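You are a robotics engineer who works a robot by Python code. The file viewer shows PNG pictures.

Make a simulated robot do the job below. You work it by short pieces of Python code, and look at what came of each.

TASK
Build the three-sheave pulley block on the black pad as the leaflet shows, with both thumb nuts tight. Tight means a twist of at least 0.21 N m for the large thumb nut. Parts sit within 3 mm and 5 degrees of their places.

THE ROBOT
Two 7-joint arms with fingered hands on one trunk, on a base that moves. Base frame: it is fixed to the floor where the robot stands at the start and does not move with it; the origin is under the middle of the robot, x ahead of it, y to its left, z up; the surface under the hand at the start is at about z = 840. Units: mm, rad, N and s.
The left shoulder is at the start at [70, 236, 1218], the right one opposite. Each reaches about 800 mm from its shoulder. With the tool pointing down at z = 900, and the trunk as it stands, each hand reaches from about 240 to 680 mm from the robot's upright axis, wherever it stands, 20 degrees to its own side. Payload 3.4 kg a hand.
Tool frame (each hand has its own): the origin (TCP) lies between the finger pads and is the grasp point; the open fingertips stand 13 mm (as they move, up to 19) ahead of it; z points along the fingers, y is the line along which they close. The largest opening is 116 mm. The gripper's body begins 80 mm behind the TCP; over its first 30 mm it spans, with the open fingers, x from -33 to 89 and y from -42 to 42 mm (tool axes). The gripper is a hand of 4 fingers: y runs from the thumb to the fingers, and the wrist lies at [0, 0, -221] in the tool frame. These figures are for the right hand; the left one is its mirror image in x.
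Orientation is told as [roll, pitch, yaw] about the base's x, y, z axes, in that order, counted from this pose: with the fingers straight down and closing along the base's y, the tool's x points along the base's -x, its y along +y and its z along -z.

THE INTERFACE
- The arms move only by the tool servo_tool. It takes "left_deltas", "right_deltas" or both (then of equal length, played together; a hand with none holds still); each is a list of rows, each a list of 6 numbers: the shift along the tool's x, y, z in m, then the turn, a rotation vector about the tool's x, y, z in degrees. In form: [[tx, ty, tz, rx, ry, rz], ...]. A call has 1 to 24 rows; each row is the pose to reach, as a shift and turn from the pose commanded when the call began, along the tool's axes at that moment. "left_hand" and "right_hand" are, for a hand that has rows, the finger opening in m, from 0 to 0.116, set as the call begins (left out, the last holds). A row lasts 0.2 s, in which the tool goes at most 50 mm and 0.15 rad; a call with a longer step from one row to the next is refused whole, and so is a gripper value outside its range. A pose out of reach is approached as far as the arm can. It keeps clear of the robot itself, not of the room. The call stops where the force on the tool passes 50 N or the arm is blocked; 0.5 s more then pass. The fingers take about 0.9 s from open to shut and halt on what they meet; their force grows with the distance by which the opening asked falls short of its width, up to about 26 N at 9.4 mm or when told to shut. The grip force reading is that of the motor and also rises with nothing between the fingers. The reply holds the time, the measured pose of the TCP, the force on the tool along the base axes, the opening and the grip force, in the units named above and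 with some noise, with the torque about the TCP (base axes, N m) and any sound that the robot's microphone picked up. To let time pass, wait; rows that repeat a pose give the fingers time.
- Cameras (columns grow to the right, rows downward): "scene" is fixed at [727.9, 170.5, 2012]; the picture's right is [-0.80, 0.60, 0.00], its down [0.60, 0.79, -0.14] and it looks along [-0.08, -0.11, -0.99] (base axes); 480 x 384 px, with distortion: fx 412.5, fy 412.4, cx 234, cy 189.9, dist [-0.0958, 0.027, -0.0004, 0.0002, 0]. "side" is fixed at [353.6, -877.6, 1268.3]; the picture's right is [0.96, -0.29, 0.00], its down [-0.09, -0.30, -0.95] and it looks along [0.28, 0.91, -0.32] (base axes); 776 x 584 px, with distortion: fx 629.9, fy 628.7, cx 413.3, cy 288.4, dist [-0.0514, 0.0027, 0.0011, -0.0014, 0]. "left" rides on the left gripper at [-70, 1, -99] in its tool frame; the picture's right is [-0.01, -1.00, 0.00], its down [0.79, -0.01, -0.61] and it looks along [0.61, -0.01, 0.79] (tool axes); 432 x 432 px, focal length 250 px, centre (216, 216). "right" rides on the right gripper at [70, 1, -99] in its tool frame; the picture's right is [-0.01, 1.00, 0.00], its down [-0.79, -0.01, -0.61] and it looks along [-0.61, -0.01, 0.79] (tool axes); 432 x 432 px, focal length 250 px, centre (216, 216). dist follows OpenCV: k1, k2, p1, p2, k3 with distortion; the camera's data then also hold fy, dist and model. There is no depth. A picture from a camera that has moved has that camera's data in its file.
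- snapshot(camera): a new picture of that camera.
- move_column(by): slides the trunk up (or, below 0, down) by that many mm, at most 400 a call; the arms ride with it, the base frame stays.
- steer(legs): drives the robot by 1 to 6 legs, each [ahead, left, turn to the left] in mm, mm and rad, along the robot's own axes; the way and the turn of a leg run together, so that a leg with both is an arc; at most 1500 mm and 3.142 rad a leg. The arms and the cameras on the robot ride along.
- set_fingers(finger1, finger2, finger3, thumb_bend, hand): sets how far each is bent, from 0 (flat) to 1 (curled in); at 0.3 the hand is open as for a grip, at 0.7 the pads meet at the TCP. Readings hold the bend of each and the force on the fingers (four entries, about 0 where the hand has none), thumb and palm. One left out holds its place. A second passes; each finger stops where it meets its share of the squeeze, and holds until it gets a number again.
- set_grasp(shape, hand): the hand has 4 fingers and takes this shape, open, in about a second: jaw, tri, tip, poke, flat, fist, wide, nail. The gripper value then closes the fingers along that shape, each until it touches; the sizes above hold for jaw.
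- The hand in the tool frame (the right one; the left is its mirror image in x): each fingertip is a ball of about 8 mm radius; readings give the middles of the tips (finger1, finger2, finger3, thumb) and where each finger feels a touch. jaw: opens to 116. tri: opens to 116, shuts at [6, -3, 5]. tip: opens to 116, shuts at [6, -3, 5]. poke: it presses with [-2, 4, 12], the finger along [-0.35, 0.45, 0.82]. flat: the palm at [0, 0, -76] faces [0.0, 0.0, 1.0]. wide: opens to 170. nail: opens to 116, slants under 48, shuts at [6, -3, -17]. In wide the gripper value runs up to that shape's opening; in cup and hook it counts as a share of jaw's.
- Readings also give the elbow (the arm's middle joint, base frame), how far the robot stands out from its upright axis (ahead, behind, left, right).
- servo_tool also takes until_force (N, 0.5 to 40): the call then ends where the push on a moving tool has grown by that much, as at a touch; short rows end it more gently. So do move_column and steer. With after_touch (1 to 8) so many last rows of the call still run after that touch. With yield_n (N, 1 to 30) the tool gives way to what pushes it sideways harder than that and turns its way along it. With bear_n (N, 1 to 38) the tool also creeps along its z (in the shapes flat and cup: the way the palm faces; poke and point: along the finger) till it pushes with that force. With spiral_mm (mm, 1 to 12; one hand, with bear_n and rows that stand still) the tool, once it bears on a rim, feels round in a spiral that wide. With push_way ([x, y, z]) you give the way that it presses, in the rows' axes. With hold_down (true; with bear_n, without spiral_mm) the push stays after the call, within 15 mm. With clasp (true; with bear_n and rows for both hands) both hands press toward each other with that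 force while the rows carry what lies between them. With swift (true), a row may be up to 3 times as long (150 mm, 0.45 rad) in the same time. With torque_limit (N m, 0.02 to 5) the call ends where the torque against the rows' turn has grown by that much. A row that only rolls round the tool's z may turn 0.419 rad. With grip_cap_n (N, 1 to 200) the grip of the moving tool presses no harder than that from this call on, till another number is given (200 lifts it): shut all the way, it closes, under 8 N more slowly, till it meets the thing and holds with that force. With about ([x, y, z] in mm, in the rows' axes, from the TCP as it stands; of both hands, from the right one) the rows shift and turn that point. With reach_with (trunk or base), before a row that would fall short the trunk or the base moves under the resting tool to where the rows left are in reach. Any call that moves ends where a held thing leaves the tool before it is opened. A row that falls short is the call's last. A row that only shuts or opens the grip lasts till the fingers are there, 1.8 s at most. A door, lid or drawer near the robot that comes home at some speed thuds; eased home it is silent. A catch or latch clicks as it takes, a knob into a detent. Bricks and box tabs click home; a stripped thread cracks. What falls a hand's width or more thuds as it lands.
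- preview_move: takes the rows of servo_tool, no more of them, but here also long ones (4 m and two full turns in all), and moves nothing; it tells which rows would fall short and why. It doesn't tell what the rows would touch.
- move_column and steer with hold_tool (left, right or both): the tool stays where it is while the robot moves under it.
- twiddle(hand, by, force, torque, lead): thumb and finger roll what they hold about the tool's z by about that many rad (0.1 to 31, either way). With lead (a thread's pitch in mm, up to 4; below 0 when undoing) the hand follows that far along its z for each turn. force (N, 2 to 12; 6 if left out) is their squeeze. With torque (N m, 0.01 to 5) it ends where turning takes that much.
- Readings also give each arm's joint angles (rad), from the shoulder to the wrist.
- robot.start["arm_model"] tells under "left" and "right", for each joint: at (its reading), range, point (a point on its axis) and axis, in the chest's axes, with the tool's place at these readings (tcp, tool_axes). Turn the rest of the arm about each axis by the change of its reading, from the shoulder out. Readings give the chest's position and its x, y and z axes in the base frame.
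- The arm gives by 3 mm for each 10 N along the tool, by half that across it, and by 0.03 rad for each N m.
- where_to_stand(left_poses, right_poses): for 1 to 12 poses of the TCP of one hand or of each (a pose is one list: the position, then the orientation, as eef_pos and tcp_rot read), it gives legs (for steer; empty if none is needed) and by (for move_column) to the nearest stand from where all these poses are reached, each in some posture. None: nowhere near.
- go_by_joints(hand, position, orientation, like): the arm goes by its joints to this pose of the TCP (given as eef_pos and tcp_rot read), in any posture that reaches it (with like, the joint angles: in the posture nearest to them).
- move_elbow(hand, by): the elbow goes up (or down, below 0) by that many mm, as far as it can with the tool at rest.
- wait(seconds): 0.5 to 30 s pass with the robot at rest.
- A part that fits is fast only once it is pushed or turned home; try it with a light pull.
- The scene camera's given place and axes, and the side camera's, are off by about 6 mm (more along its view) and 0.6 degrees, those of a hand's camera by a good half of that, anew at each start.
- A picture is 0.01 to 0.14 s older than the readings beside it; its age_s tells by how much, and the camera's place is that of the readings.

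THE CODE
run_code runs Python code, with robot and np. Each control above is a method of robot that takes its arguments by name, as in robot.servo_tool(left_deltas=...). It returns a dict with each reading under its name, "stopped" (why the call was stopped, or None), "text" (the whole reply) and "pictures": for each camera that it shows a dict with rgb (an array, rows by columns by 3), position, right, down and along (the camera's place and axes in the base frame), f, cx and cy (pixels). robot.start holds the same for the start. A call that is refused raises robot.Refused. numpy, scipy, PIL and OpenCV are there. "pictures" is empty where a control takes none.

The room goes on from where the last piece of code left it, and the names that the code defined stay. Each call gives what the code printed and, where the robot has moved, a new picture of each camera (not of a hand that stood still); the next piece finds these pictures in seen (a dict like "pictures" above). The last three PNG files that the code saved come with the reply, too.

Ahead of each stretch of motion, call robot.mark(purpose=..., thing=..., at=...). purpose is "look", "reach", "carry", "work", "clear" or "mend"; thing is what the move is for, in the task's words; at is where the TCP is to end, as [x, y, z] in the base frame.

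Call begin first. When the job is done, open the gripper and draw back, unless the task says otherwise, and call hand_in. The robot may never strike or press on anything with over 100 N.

Request:
begin()

```text
The code runs in /workdir/runs/start0.
clock: 0.0
left_eef_pos: [423.1, 218.5, 1228.7]
left_tcp_rot: [0.002, 0.0, 0.002]
left_ft_force: [0.4, -0.6, -1.3]
left_ft_torque: [0.0, 0.04, 0.02]
left_width: 115.9
left_grip_force: 0.0
left_shape: jaw
left_bend: [0.3, 0.3, 0.3, 0.3]
left_finger forces: [0.1, 0.0, 0.1, 0.0, 0.1, 0.0]
left_fingertips: [[-18.6, 65.5, 5.8], [18.6, 65.7, 5.1], [18.5, -65.9, 4.8], [-20.0, -66.1, 4.7]]
left_joint angles: [-0.463, 2.393, 0.901, 1.726, -0.822, 1.665, -0.827]
left_elbow: [183.1, 404.2, 1402.8]
right_eef_pos: [531.6, -203.3, 1161.9]
right_tcp_rot: [0.0, 0.002, 0.0]
right_ft_force: [0.8, 0.0, -0.3]
right_ft_torque: [-0.04, -0.01, 0.0]
right_width: 115.8
right_grip_force: 0.1
right_shape: jaw
right_bend: [0.3, 0.3, 0.3, 0.3]
right_finger forces: [0.0, 0.0, 0.0, 0.1, 0.0, 0.0]
right_fingertips: [[19.6, 65.5, 4.8], [-20.0, 65.9, 4.5], [-19.1, -65.6, 4.5], [18.6, -66.7, 4.4]]
right_joint angles: [1.852, 0.635, -1.47, 1.339, -1.407, 1.88, 2.311]
right_elbow: [296.9, -373.5, 1288.0]
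trunk travel left (down, up): [-725.0, 215.0]
robot x, y, heading: [0.4, -1.9, 0.001]
stands out: [582.0, 263.0, 483.0, 443.0]
chest position: [3.4, 0.3, 1217.4]
chest axes: [[1.0, 0.0, -0.0028], [0.0, 1.0, -0.0001], [0.0028, 0.0001, 1.0]]
at 0 s; pictures: scene, right, left, side
```

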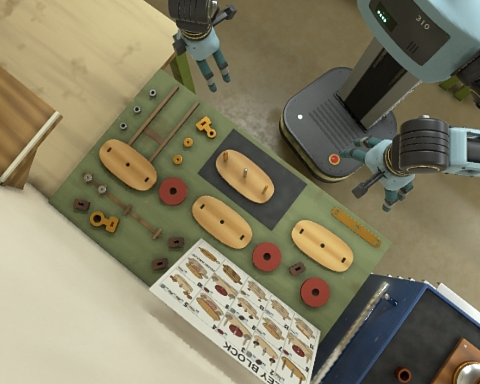

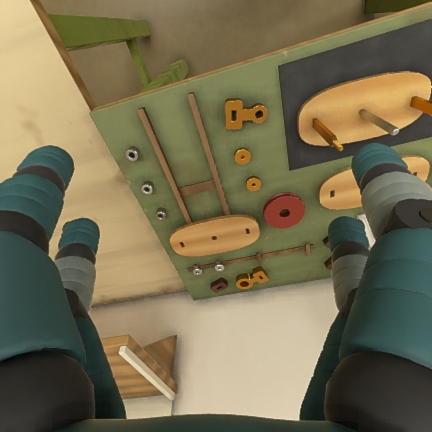

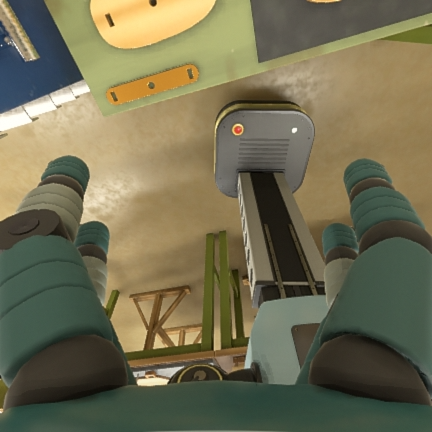

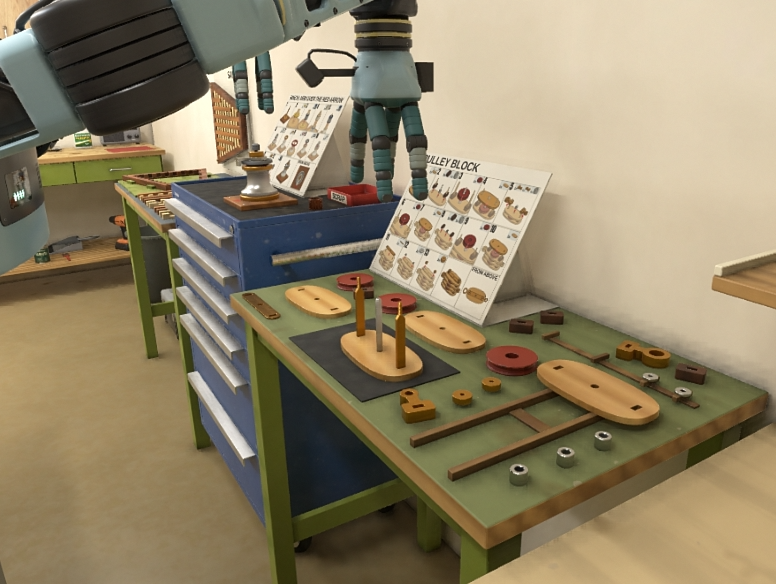

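```python
from PIL import Image
import cv2, json
print(robot.start.keys())
for k,p in robot.start['pictures'].items():
    print(k,{a:(b if a!='rgb' else b.shape) for a,b in p.items()})
print(robot.start['arm_model'])
def up(img,box,s,name):
    x0,y0,x1,y1=box
    im=Image.fromarray(img[y0:y1,x0:x1]).resize(((x1-x0)*s,(y1-y0)*s),Image.LANCZOS); im.save(name); return im
P=robot.start['pictures']
up(P['side']['rgb'],(360,140,560,340),6,'a.png')
up(P['scene']['rgb'],(140,230,330,384),6,'b.png')
up(P['scene']['rgb'],(40,60,400,330),4,'c.png')
```

```text
dict_keys(['stopped', 'text', 'clock', 'left_eef_pos', 'left_tcp_rot', 'left_ft_force', 'left_ft_torque', 'left_width', 'left_grip_force', 'left_shape', 'left_bend', 'left_finger forces', 'left_fingertips', 'left_joint angles', 'left_elbow', 'right_eef_pos', 'right_tcp_rot', 'right_ft_force', 'right_ft_torque', 'right_width', 'right_grip_force', 'right_shape', 'right_bend', 'right_finger forces', 'right_fingertips', 'right_joint angles', 'right_elbow', 'trunk travel left (down, up)', 'robot x, y, heading', 'stands out', 'chest position', 'chest axes', 'pictures', 'arm_model'])
scene {'position': array([ 727.9,  170.5, 2012. ]), 'right': array([-0.7973,  0.6036,  0.    ]), 'down': array([ 0.5976,  0.7894, -0.1403]), 'along': array([-0.0847, -0.1119, -0.9901]), 'f': 412.5, 'cx': 234.0, 'cy': 189.9, 'fy': 412.4, 'dist': array([-0.0958,  0.027 , -0.0004,  0.0002,  0.    ]), 'model': 'radial', 'age_s': 0.03, 'rgb': (384, 480, 3)}
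right {'position': array([ 462.9, -201.1, 1259.6]), 'right': array([9.1e-03, 1.0e+00, 3.0e-04]), 'down': array([ 0.7951, -0.0074,  0.6064]), 'along': array([ 0.6063, -0.0052, -0.7951]), 'f': 250.5, 'cx': 216.0, 'cy': 216.0, 'age_s': 0.028, 'rgb': (432, 432, 3)}
left {'position': array([ 492.7,  220.5, 1328.6]), 'right': array([ 8.7e-03, -1.0e+00,  2.0e-04]), 'down': array([-0.7935, -0.0068,  0.6085]), 'along': array([-0.6085, -0.0054, -0.7936]), 'f': 250.5, 'cx': 216.0, 'cy': 216.0, 'age_s': 0.023, 'rgb': (432, 432, 3)}
side {'position': array([ 353.6, -877.6, 1268.3]), 'right': array([ 0.9568, -0.2909,  0.    ]), 'down': array([-0.0924, -0.304 , -0.9482]), 'along': array([ 0.2758,  0.9072, -0.3177]), 'f': 629.9, 'cx': 413.3, 'cy': 288.4, 'fy': 628.7, 'dist': array([-0.0514,  0.0027,  0.0011, -0.0014,  0.    ]), 'model': 'radial', 'age_s': 0.027, 'rgb': (584, 776, 3)}
{'left': {'at': [-0.46304, 2.3932, 0.90094, 1.72665, -0.82188, 1.66504, -0.82798], 'range': [[-1.15192, 2.96706], [-0.40143, 2.56563], [-2.56563, 2.56563], [0.03491, 2.51327], [-2.86234, 2.86234], [-2.00713, 2.00713], [-3.00197, 3.00197]], 'point': [[66.6, 169.1, 0.3], [66.6, 236.0, 0.3], [93.3, 291.8, 54.2], [178.3, 405.6, 185.7], [262.2, 356.9, 214.7], [413.5, 218.0, 234.8], [413.8, 218.0, 179.9]], 'axis': [[0.0, -1.0, -0.0001], [0.896, 0.0, -0.4441], [-0.3254, -0.6804, -0.6566], [0.5147, 0.4551, -0.7266], [-0.7331, 0.6731, -0.0977], [0.6761, 0.7368, 0.0034], [-0.0049, -0.0001, 1.0]], 'slides': [False, False, False, False, False, False, False], 'tcp': [414.6, 218.0, 13.4], 'tool_axes': [[-1.0, -0.0003, -0.0049], [-0.0003, 1.0, 0.0001], [0.0049, 0.0001, -1.0]]}, 'right': {'at': [1.85162, 0.63565, -1.46992, 1.33867, -1.40639, 1.87902, 2.31064], 'range': [[-1.15192, 2.96706], [-0.40143, 2.56563], [-2.56563,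 2.56563], [0.03491, 2.51327], [-2.86234, 2.86234], [-2.00713, 2.00713], [-3.00197, 3.00197]], 'point': [[66.6, -169.3, 0.3], [66.6, -236.2, 0.3], [130.0, -284.9, 18.7], [293.3, -375.6, 69.3], [379.5, -335.1, 103.7], [524.4, -202.5, 167.0], [524.7, -202.5, 112.0]], 'axis': [[0.0, -1.0, -0.0001], [0.2798, 0.0001, -0.9601], [0.7726, -0.5937, 0.2251], [-0.3357, -0.0811, 0.9385], [0.7022, 0.6425, 0.3067], [-0.6743, 0.7384, -0.0031], [0.0047, 0.0002, -1.0]], 'slides': [False, False, False, False, False, False, False], 'tcp': [525.5, -202.4, -54.4], 'tool_axes': [[-1.0, -0.0002, -0.0047], [-0.0002, 1.0, 0.0002], [0.0047, 0.0002, -1.0]]}}
at 0 s; pictures: a.png, b.png, c.png
```

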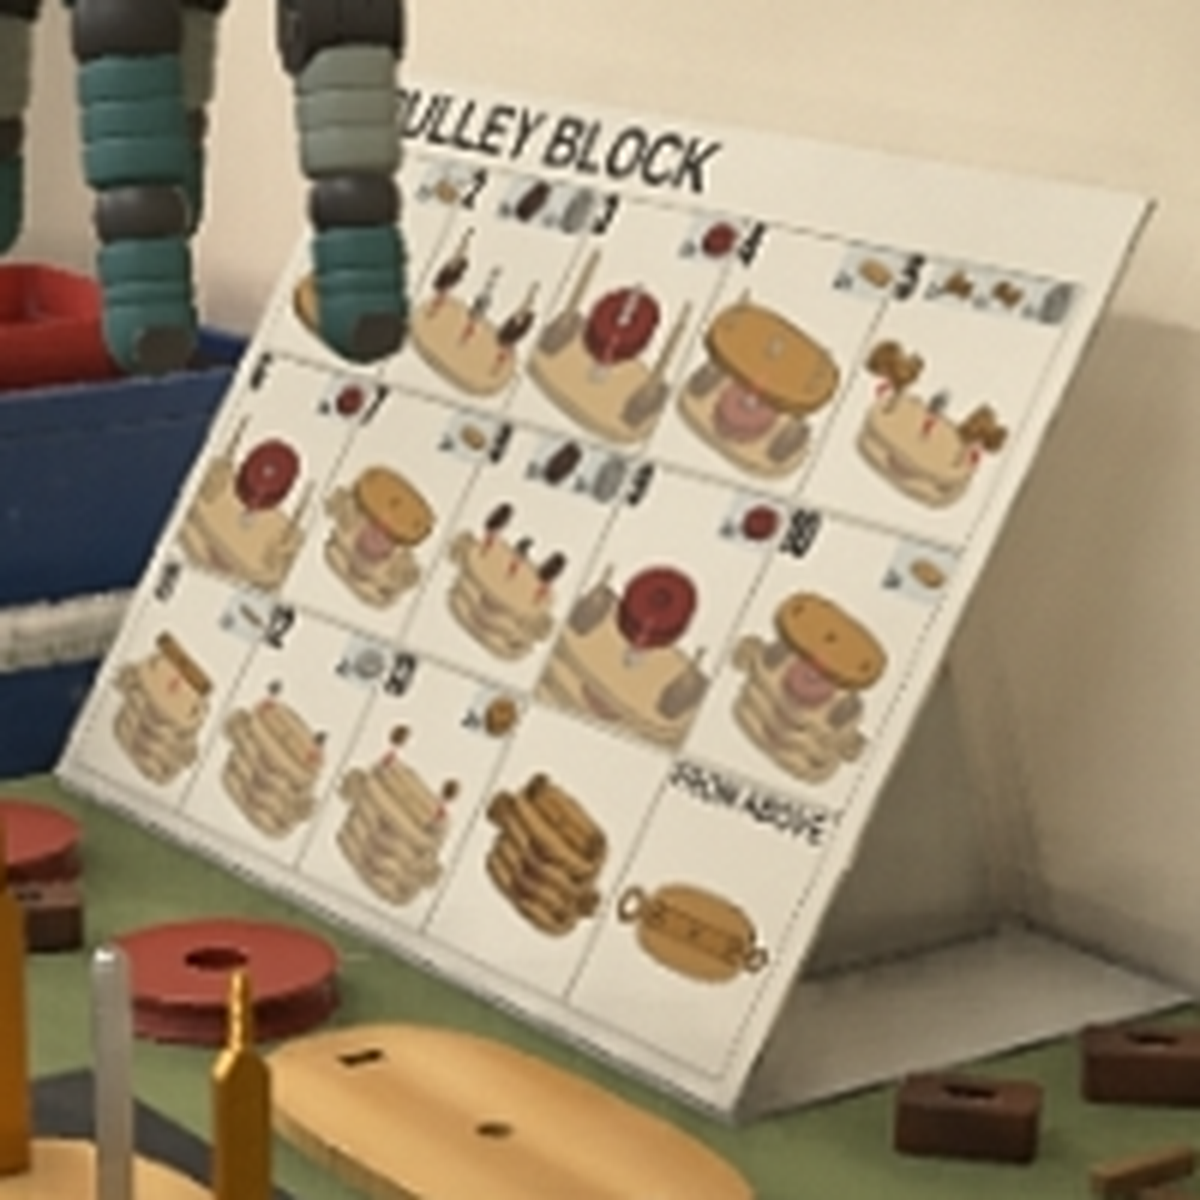

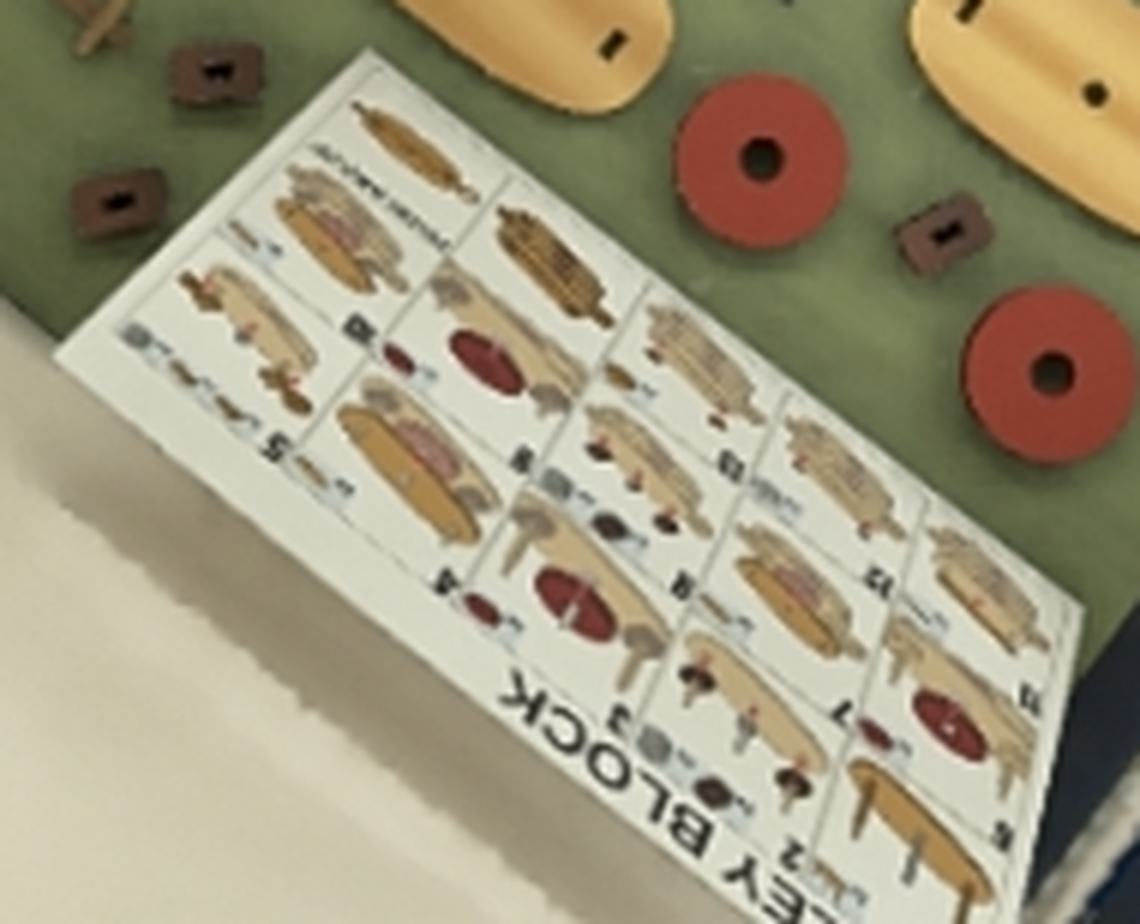

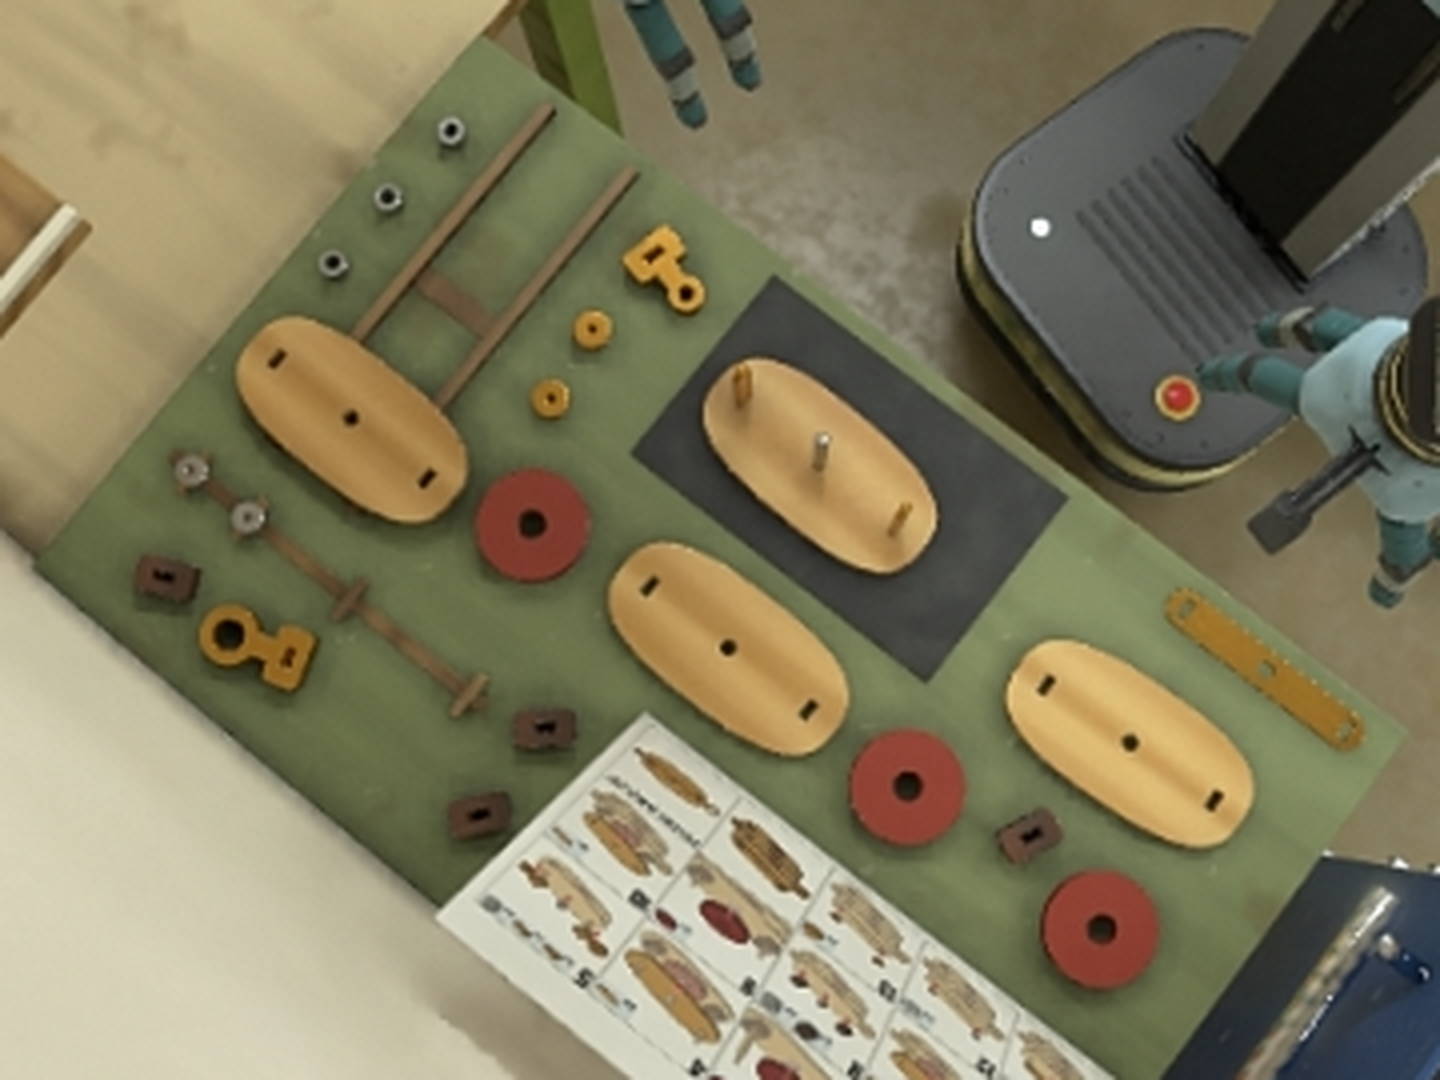

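```python
import time
def snap(cam,n=1):
    acc=None
    for i in range(n):
        r=robot.snapshot(camera=cam); p=r['pictures'][cam]
        acc=p['rgb'].astype(np.float32) if acc is None else acc+p['rgb']
    p=dict(p); p['rgb']=np.clip(acc/n+.5,0,255).astype(np.uint8); p['f32']=acc/n
    return p
t=time.time()
S0={c:snap(c,8) for c in ['scene','side','right','left']}
print(time.time()-t)
r=robot.snapshot(camera='side'); print(r['text'])
def rect(img,quad,w,h):
    M=cv2.getPerspectiveTransform(np.float32(quad),np.float32([[0,0],[w,0],[w,h],[0,h]]))
    return cv2.warpPerspective(img,M,(w,h),flags=cv2.INTER_CUBIC)
q=[(360+395/6-.5,140+85/6-.5),(360+1152/6-.5,140+200/6-.5),(360+737/6-.5,140+1120/6-.5),(360+57/6-.5,140+778/6-.5)]
Image.fromarray(rect(S0['side']['rgb'],q,1600,1100)).save('a.png')
up(S0['side']['rgb'],(230,260,776,520),3,'b.png')
up(S0['right']['rgb'],(90,40,432,320),4,'c.png')
```

```text
18.420934438705444
taken
at 0 s; pictures: a.png, b.png, c.png
```

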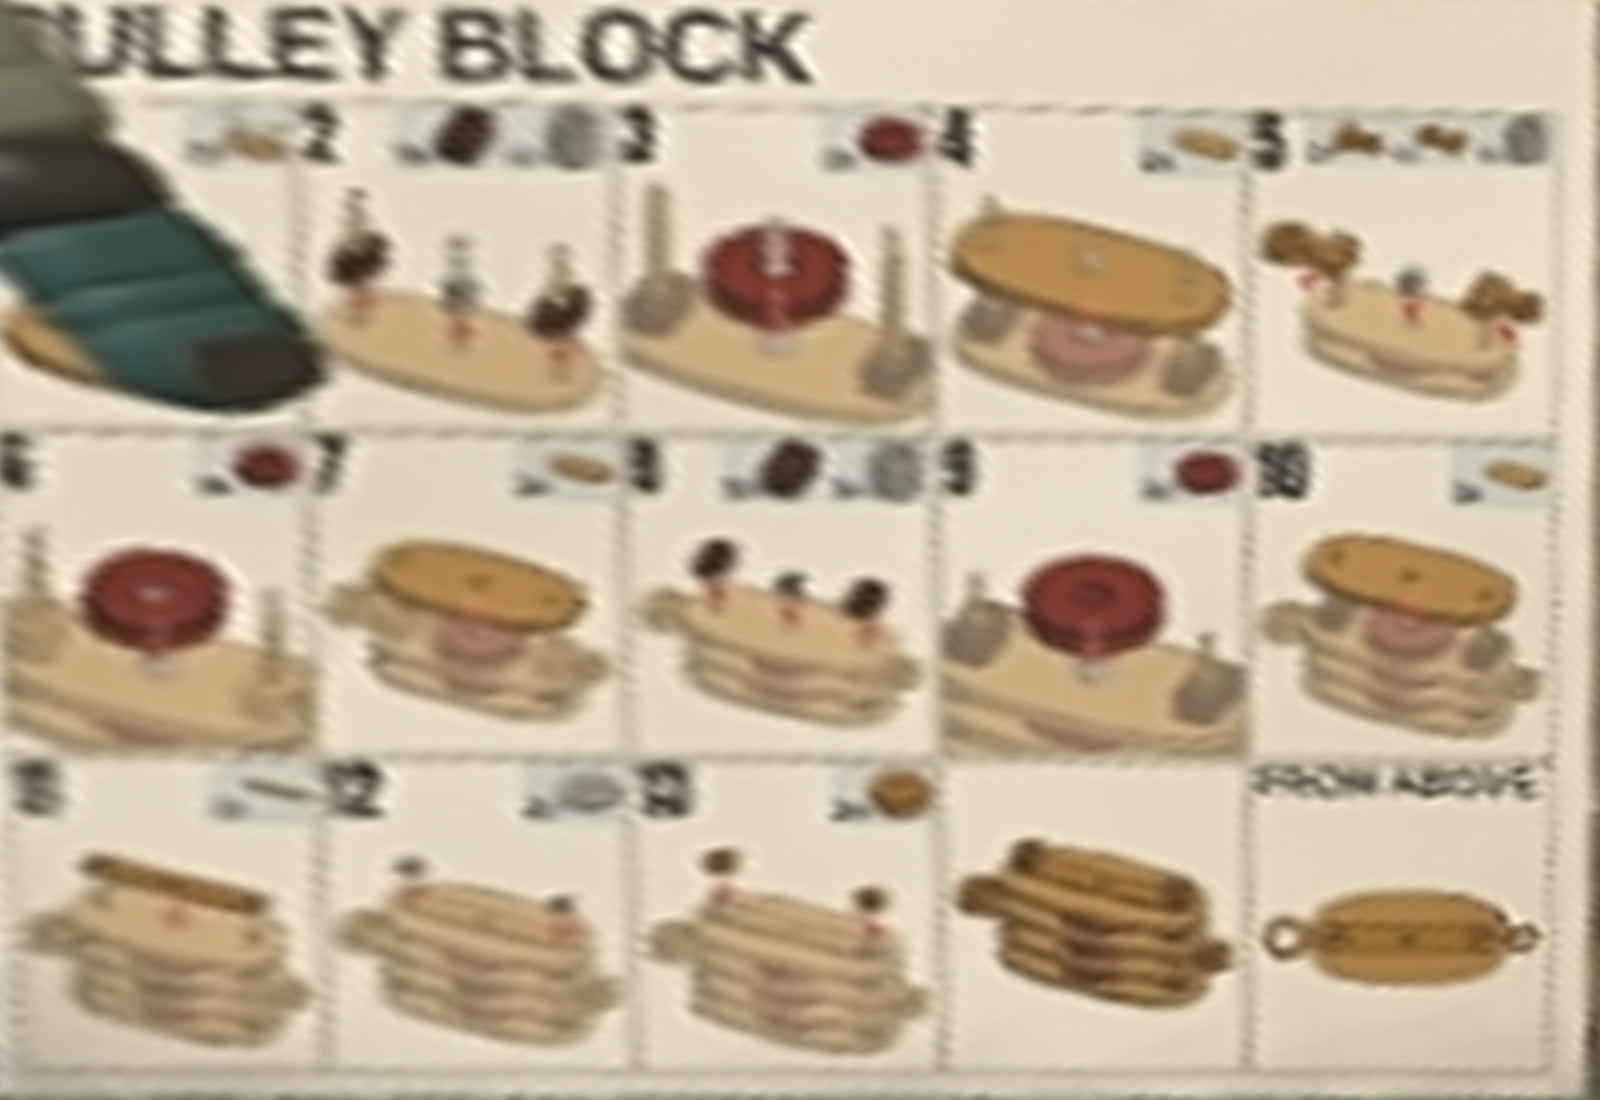

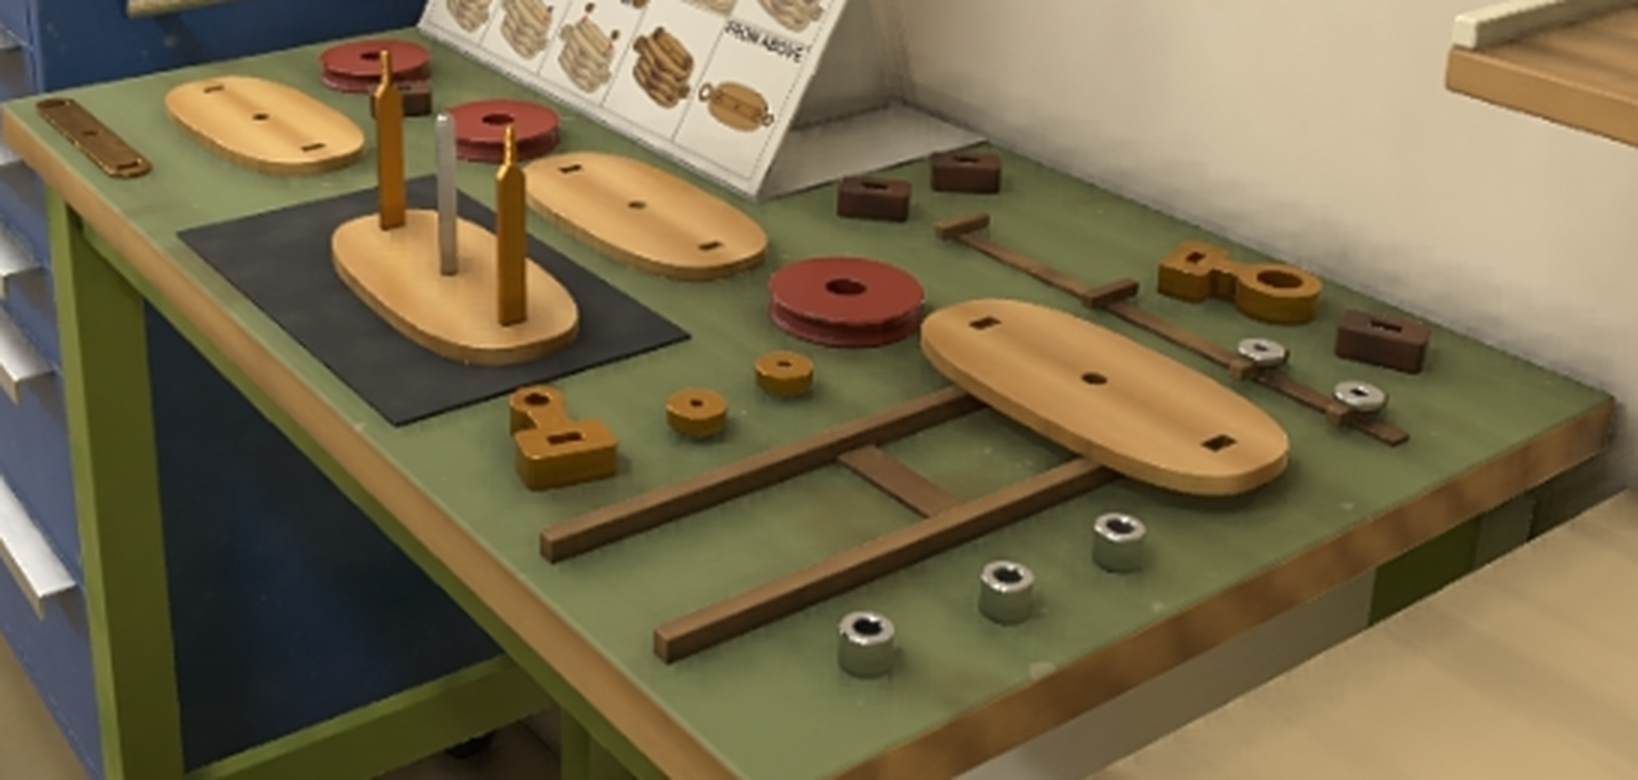

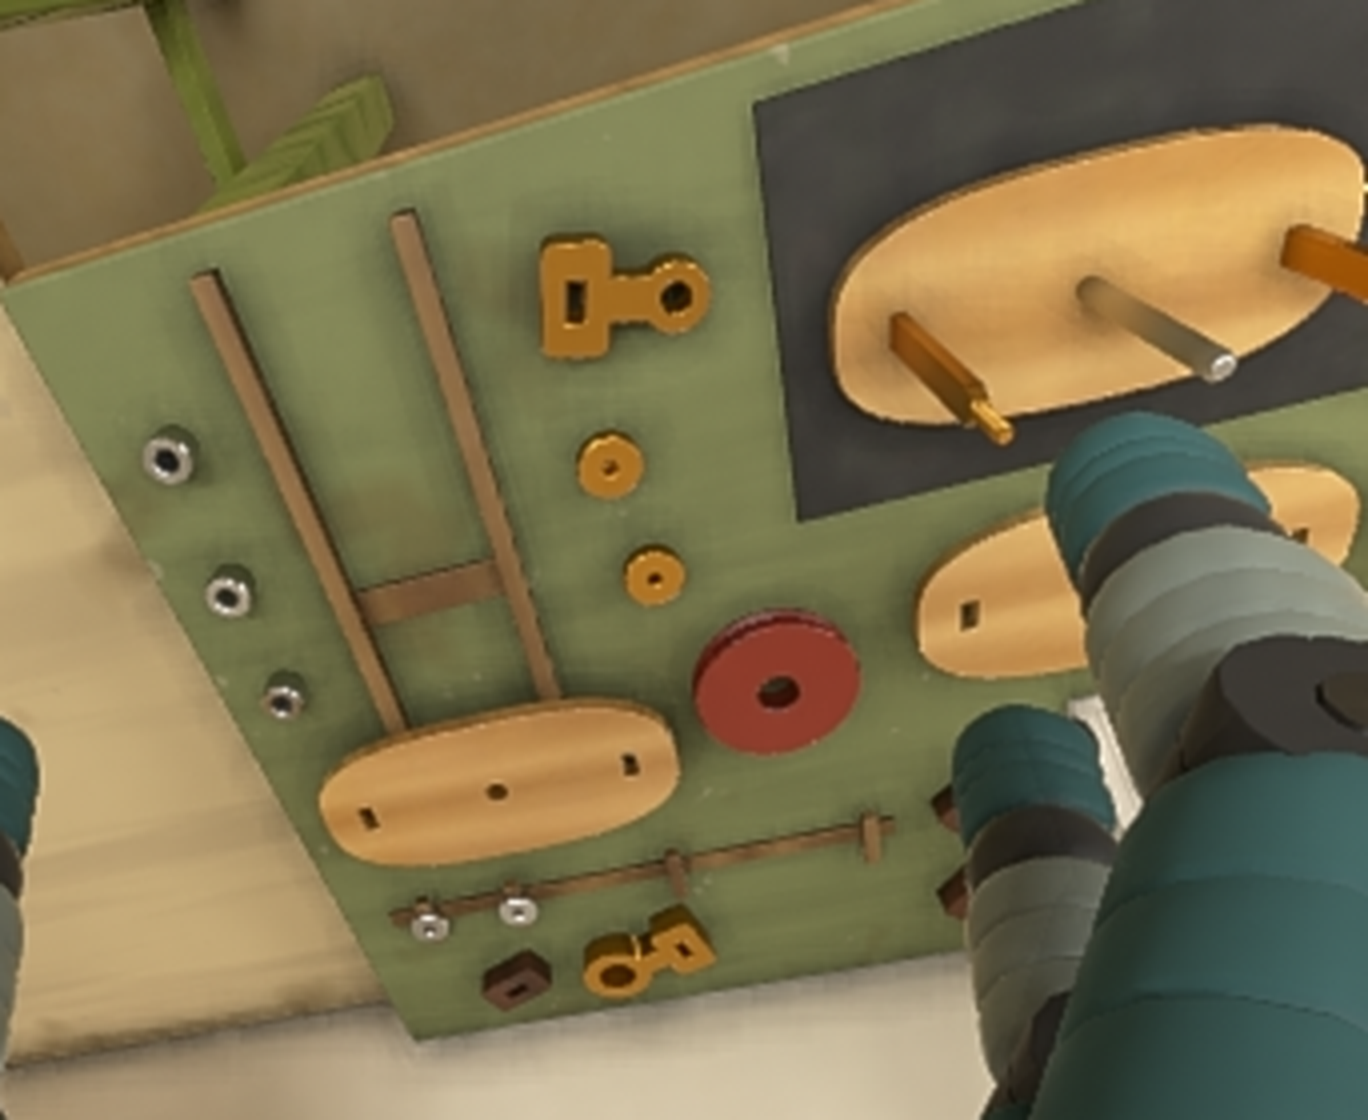

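```python
from scipy.spatial.transform import Rotation as Rot
from scipy.optimize import least_squares
np.set_printoptions(precision=2,suppress=True,linewidth=160)
def camR(p):
    M=np.array([p['right'],p['down'],p['along']],float)
    u,s,vt=np.linalg.svd(M); return u@vt
def Kmat(p): return np.array([[p['f'],0,p['cx']],[0,p.get('fy',p['f']),p['cy']],[0,0,1.]])
def proj(p,X):
    X=np.atleast_2d(np.array(X,float)); c=(X-p['position'])@camR(p).T
    x=c[:,0]/c[:,2]; y=c[:,1]/c[:,2]
    if 'dist' in p:
        k1,k2,p1,p2,k3=p['dist']; r2=x*x+y*y; d=1+k1*r2+k2*r2**2+k3*r2**3
        x,y=x*d+2*p1*x*y+p2*(r2+2*x*x), y*d+p1*(r2+2*y*y)+2*p2*x*y
    return np.c_[p['f']*x+p['cx'],p.get('fy',p['f'])*y+p['cy']]
def ray(p,uv):
    uv=np.atleast_2d(np.array(uv,float))
    n=cv2.undistortPointsIter(uv.reshape(-1,1,2),Kmat(p),np.array(p.get('dist',np.zeros(5)),float),None,None,(3,50,1e-9)).reshape(-1,2)
    d=np.c_[n,np.ones(len(n))]@camR(p); return d/np.linalg.norm(d,axis=1)[:,None]
def onz(p,uv,z):
    d=ray(p,uv); t=(z-p['position'][2])/d[:,2]; return np.squeeze(p['position']+d*t[:,None])
def tri(obs):
    A=np.zeros((3,3));b=np.zeros(3)
    for p,uv in obs:
        d=ray(p,uv)[0]; M=np.eye(3)-np.outer(d,d); A+=M; b+=M@p['position']
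    X=np.linalg.solve(A,b); return X,[proj(p,X)[0]-uv for p,uv in obs]
def ortho(p,z,x0,x1,y0,y1,s,key='rgb'):
    # top view: up=+x, left=+y
    xs=np.arange(x1,x0,-1/s); ys=np.arange(y1,y0,-1/s)
    Y,X=np.meshgrid(ys,xs); uv=proj(p,np.c_[X.ravel(),Y.ravel(),np.full(X.size,z)]).astype(np.float32)
    return cv2.remap(p[key],uv[:,0].reshape(X.shape),uv[:,1].reshape(X.shape),cv2.INTER_CUBIC)
def grid(im,x0,x1,y0,y1,s,step=50):
    im=im.copy()
    for x in np.arange(np.ceil(x0/step)*step,x1,step):
        r=int((x1-x)*s); cv2.line(im,(0,r),(12,r),(255,255,0),1); cv2.putText(im,str(int(x)),(14,r+4),0,.4,(255,255,0),1)
        for y in np.arange(np.ceil(y0/step)*step,y1,step):
            c=int((y1-y)*s); cv2.drawMarker(im,(c,r),(0,255,255),0,5,1)
    for y in np.arange(np.ceil(y0/step)*step,y1,step):
        c=int((y1-y)*s); cv2.putText(im,str(int(y)),(c-12,14),0,.4,(255,255,0),1)
    return im
B=(350,1000,-400,480,1.8)
Image.fromarray(grid(ortho(S0['scene'],850,*B),*B)).save('a.png')
Image.fromarray(grid(ortho(S0['right'],850,*B),*B)).save('b.png')
Image.fromarray(grid(ortho(S0['side'],850,*B),*B)).save('c.png')
```

```text
at 0 s; pictures: a.png, b.png, c.png
```

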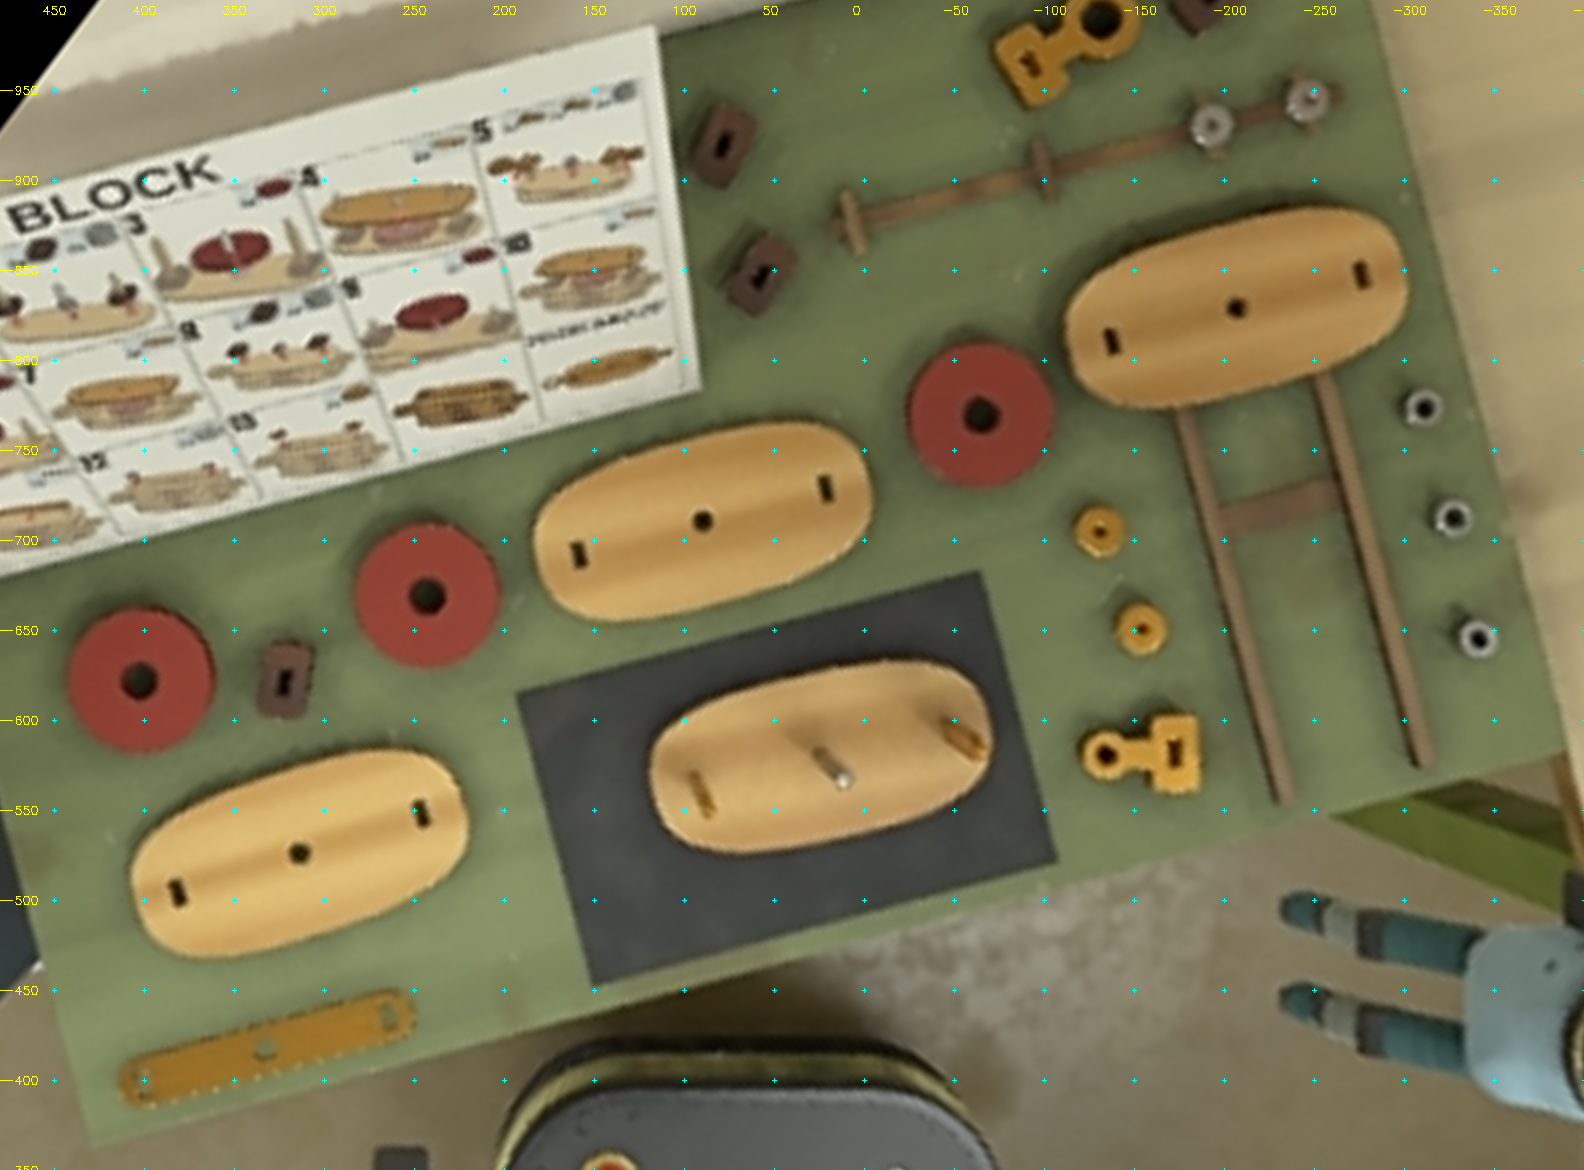

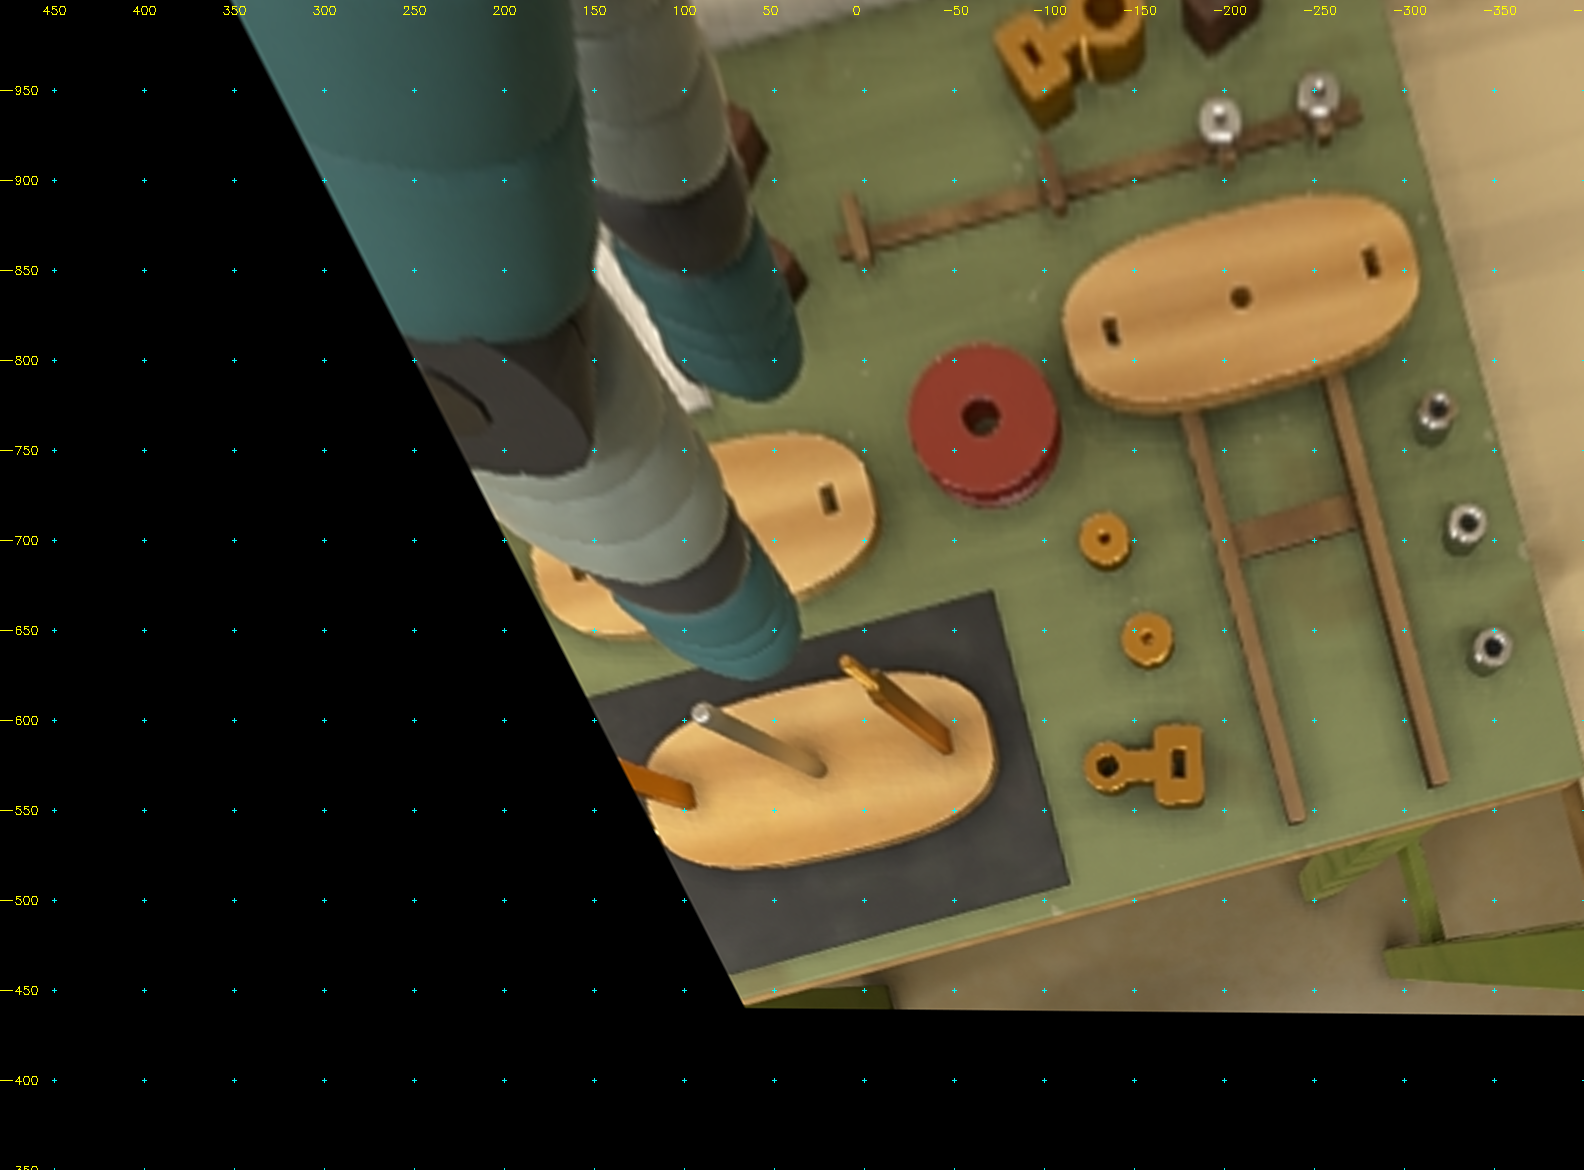

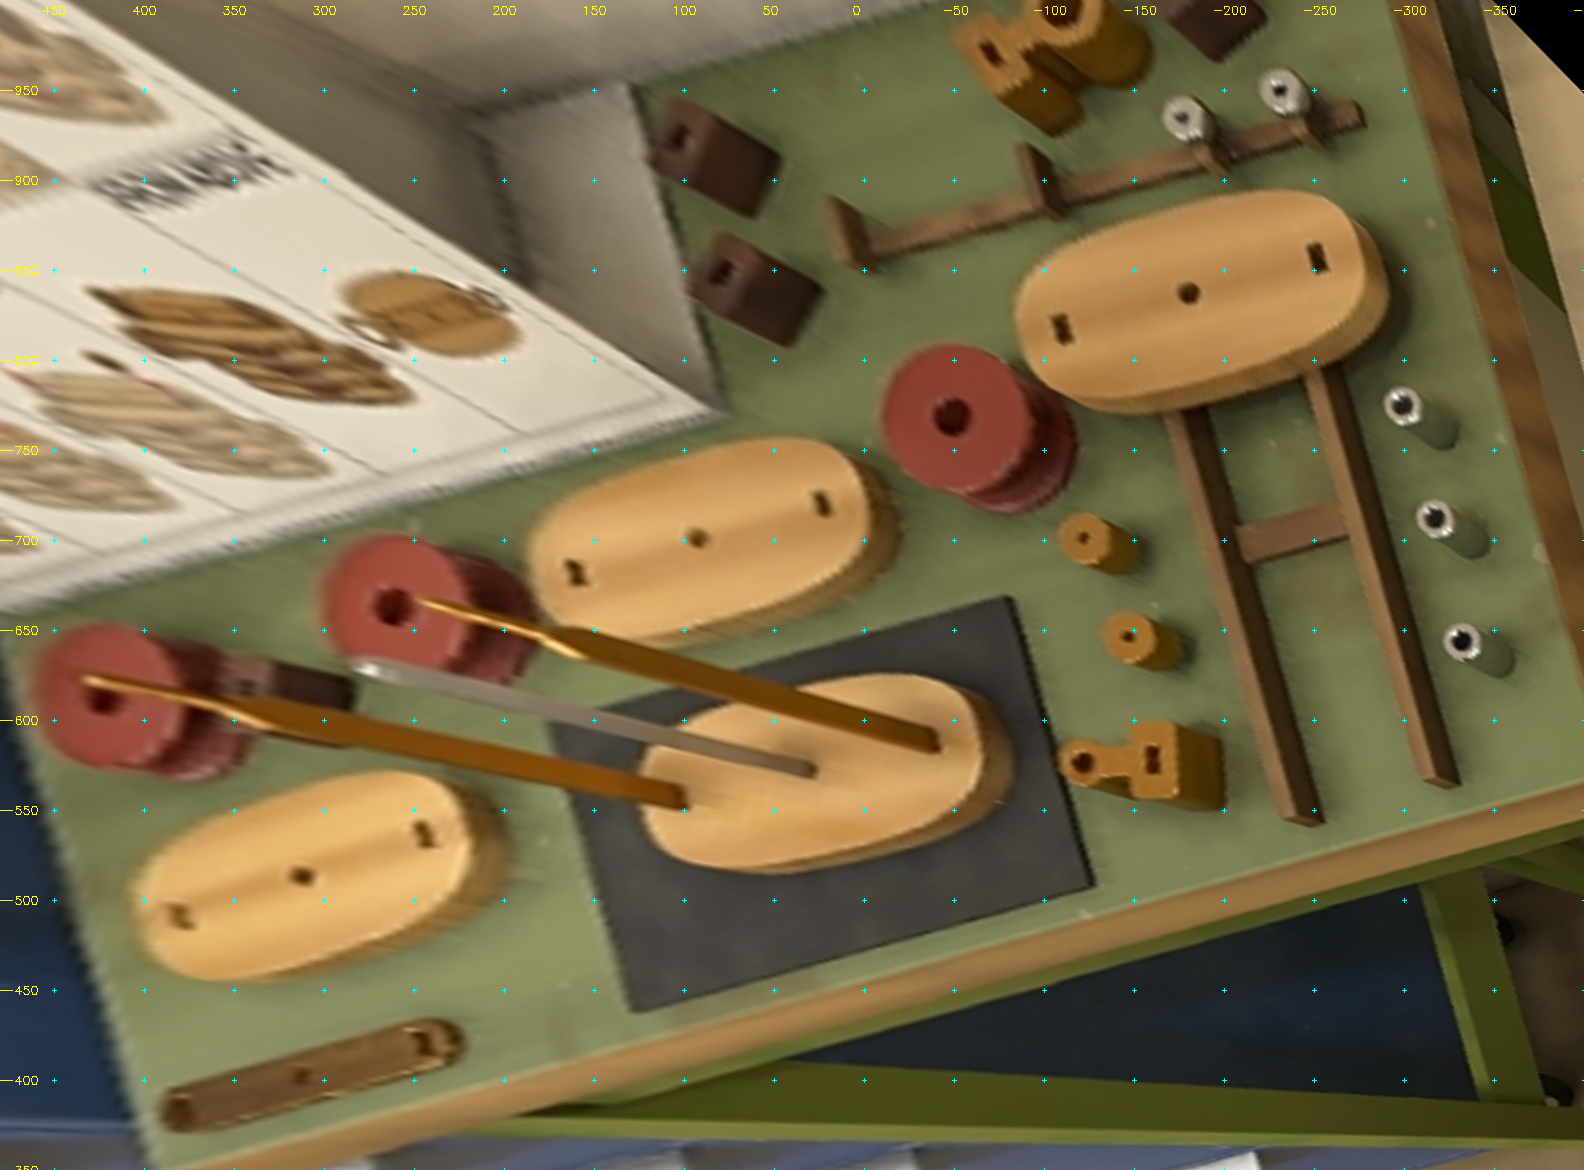

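```python
def zoom(p,box,s,name=None,step=10,marks=None):
    img=p['rgb'] if isinstance(p,dict) else p
    x0,y0,x1,y1=box
    M=np.array([[1/s,0,x0],[0,1/s,y0]],float)
    im=cv2.warpAffine(img,M,(int((x1-x0)*s),int((y1-y0)*s)),flags=cv2.INTER_CUBIC|cv2.WARP_INVERSE_MAP)
    if step:
        for x in range(int(np.ceil(x0/step)*step),x1,step):
            c=int((x-x0)*s); cv2.line(im,(c,0),(c,8),(255,255,0),1); cv2.putText(im,str(x),(c+2,18),0,.38,(255,255,0),1)
        for y in range(int(np.ceil(y0/step)*step),y1,step):
            r=int((y-y0)*s); cv2.line(im,(0,r),(8,r),(255,255,0),1); cv2.putText(im,str(y),(10,r+4),0,.38,(255,255,0),1)
    if marks is not None:
        for u,v in marks: cv2.circle(im,(int(round((u-x0)*s*4)),int(round((v-y0)*s*4))),5,(0,255,255),-1,cv2.LINE_AA,2)
    if name: Image.fromarray(im).save(name)
    return im
zoom(S0['side'],(330,265,450,395),10,'a.png')
zoom(S0['side'],(500,300,720,420),7,'b.png')
zoom(S0['side'],(390,360,630,500),6,'c.png')
```

```text
at 0 s; pictures: a.png, b.png, c.png
```

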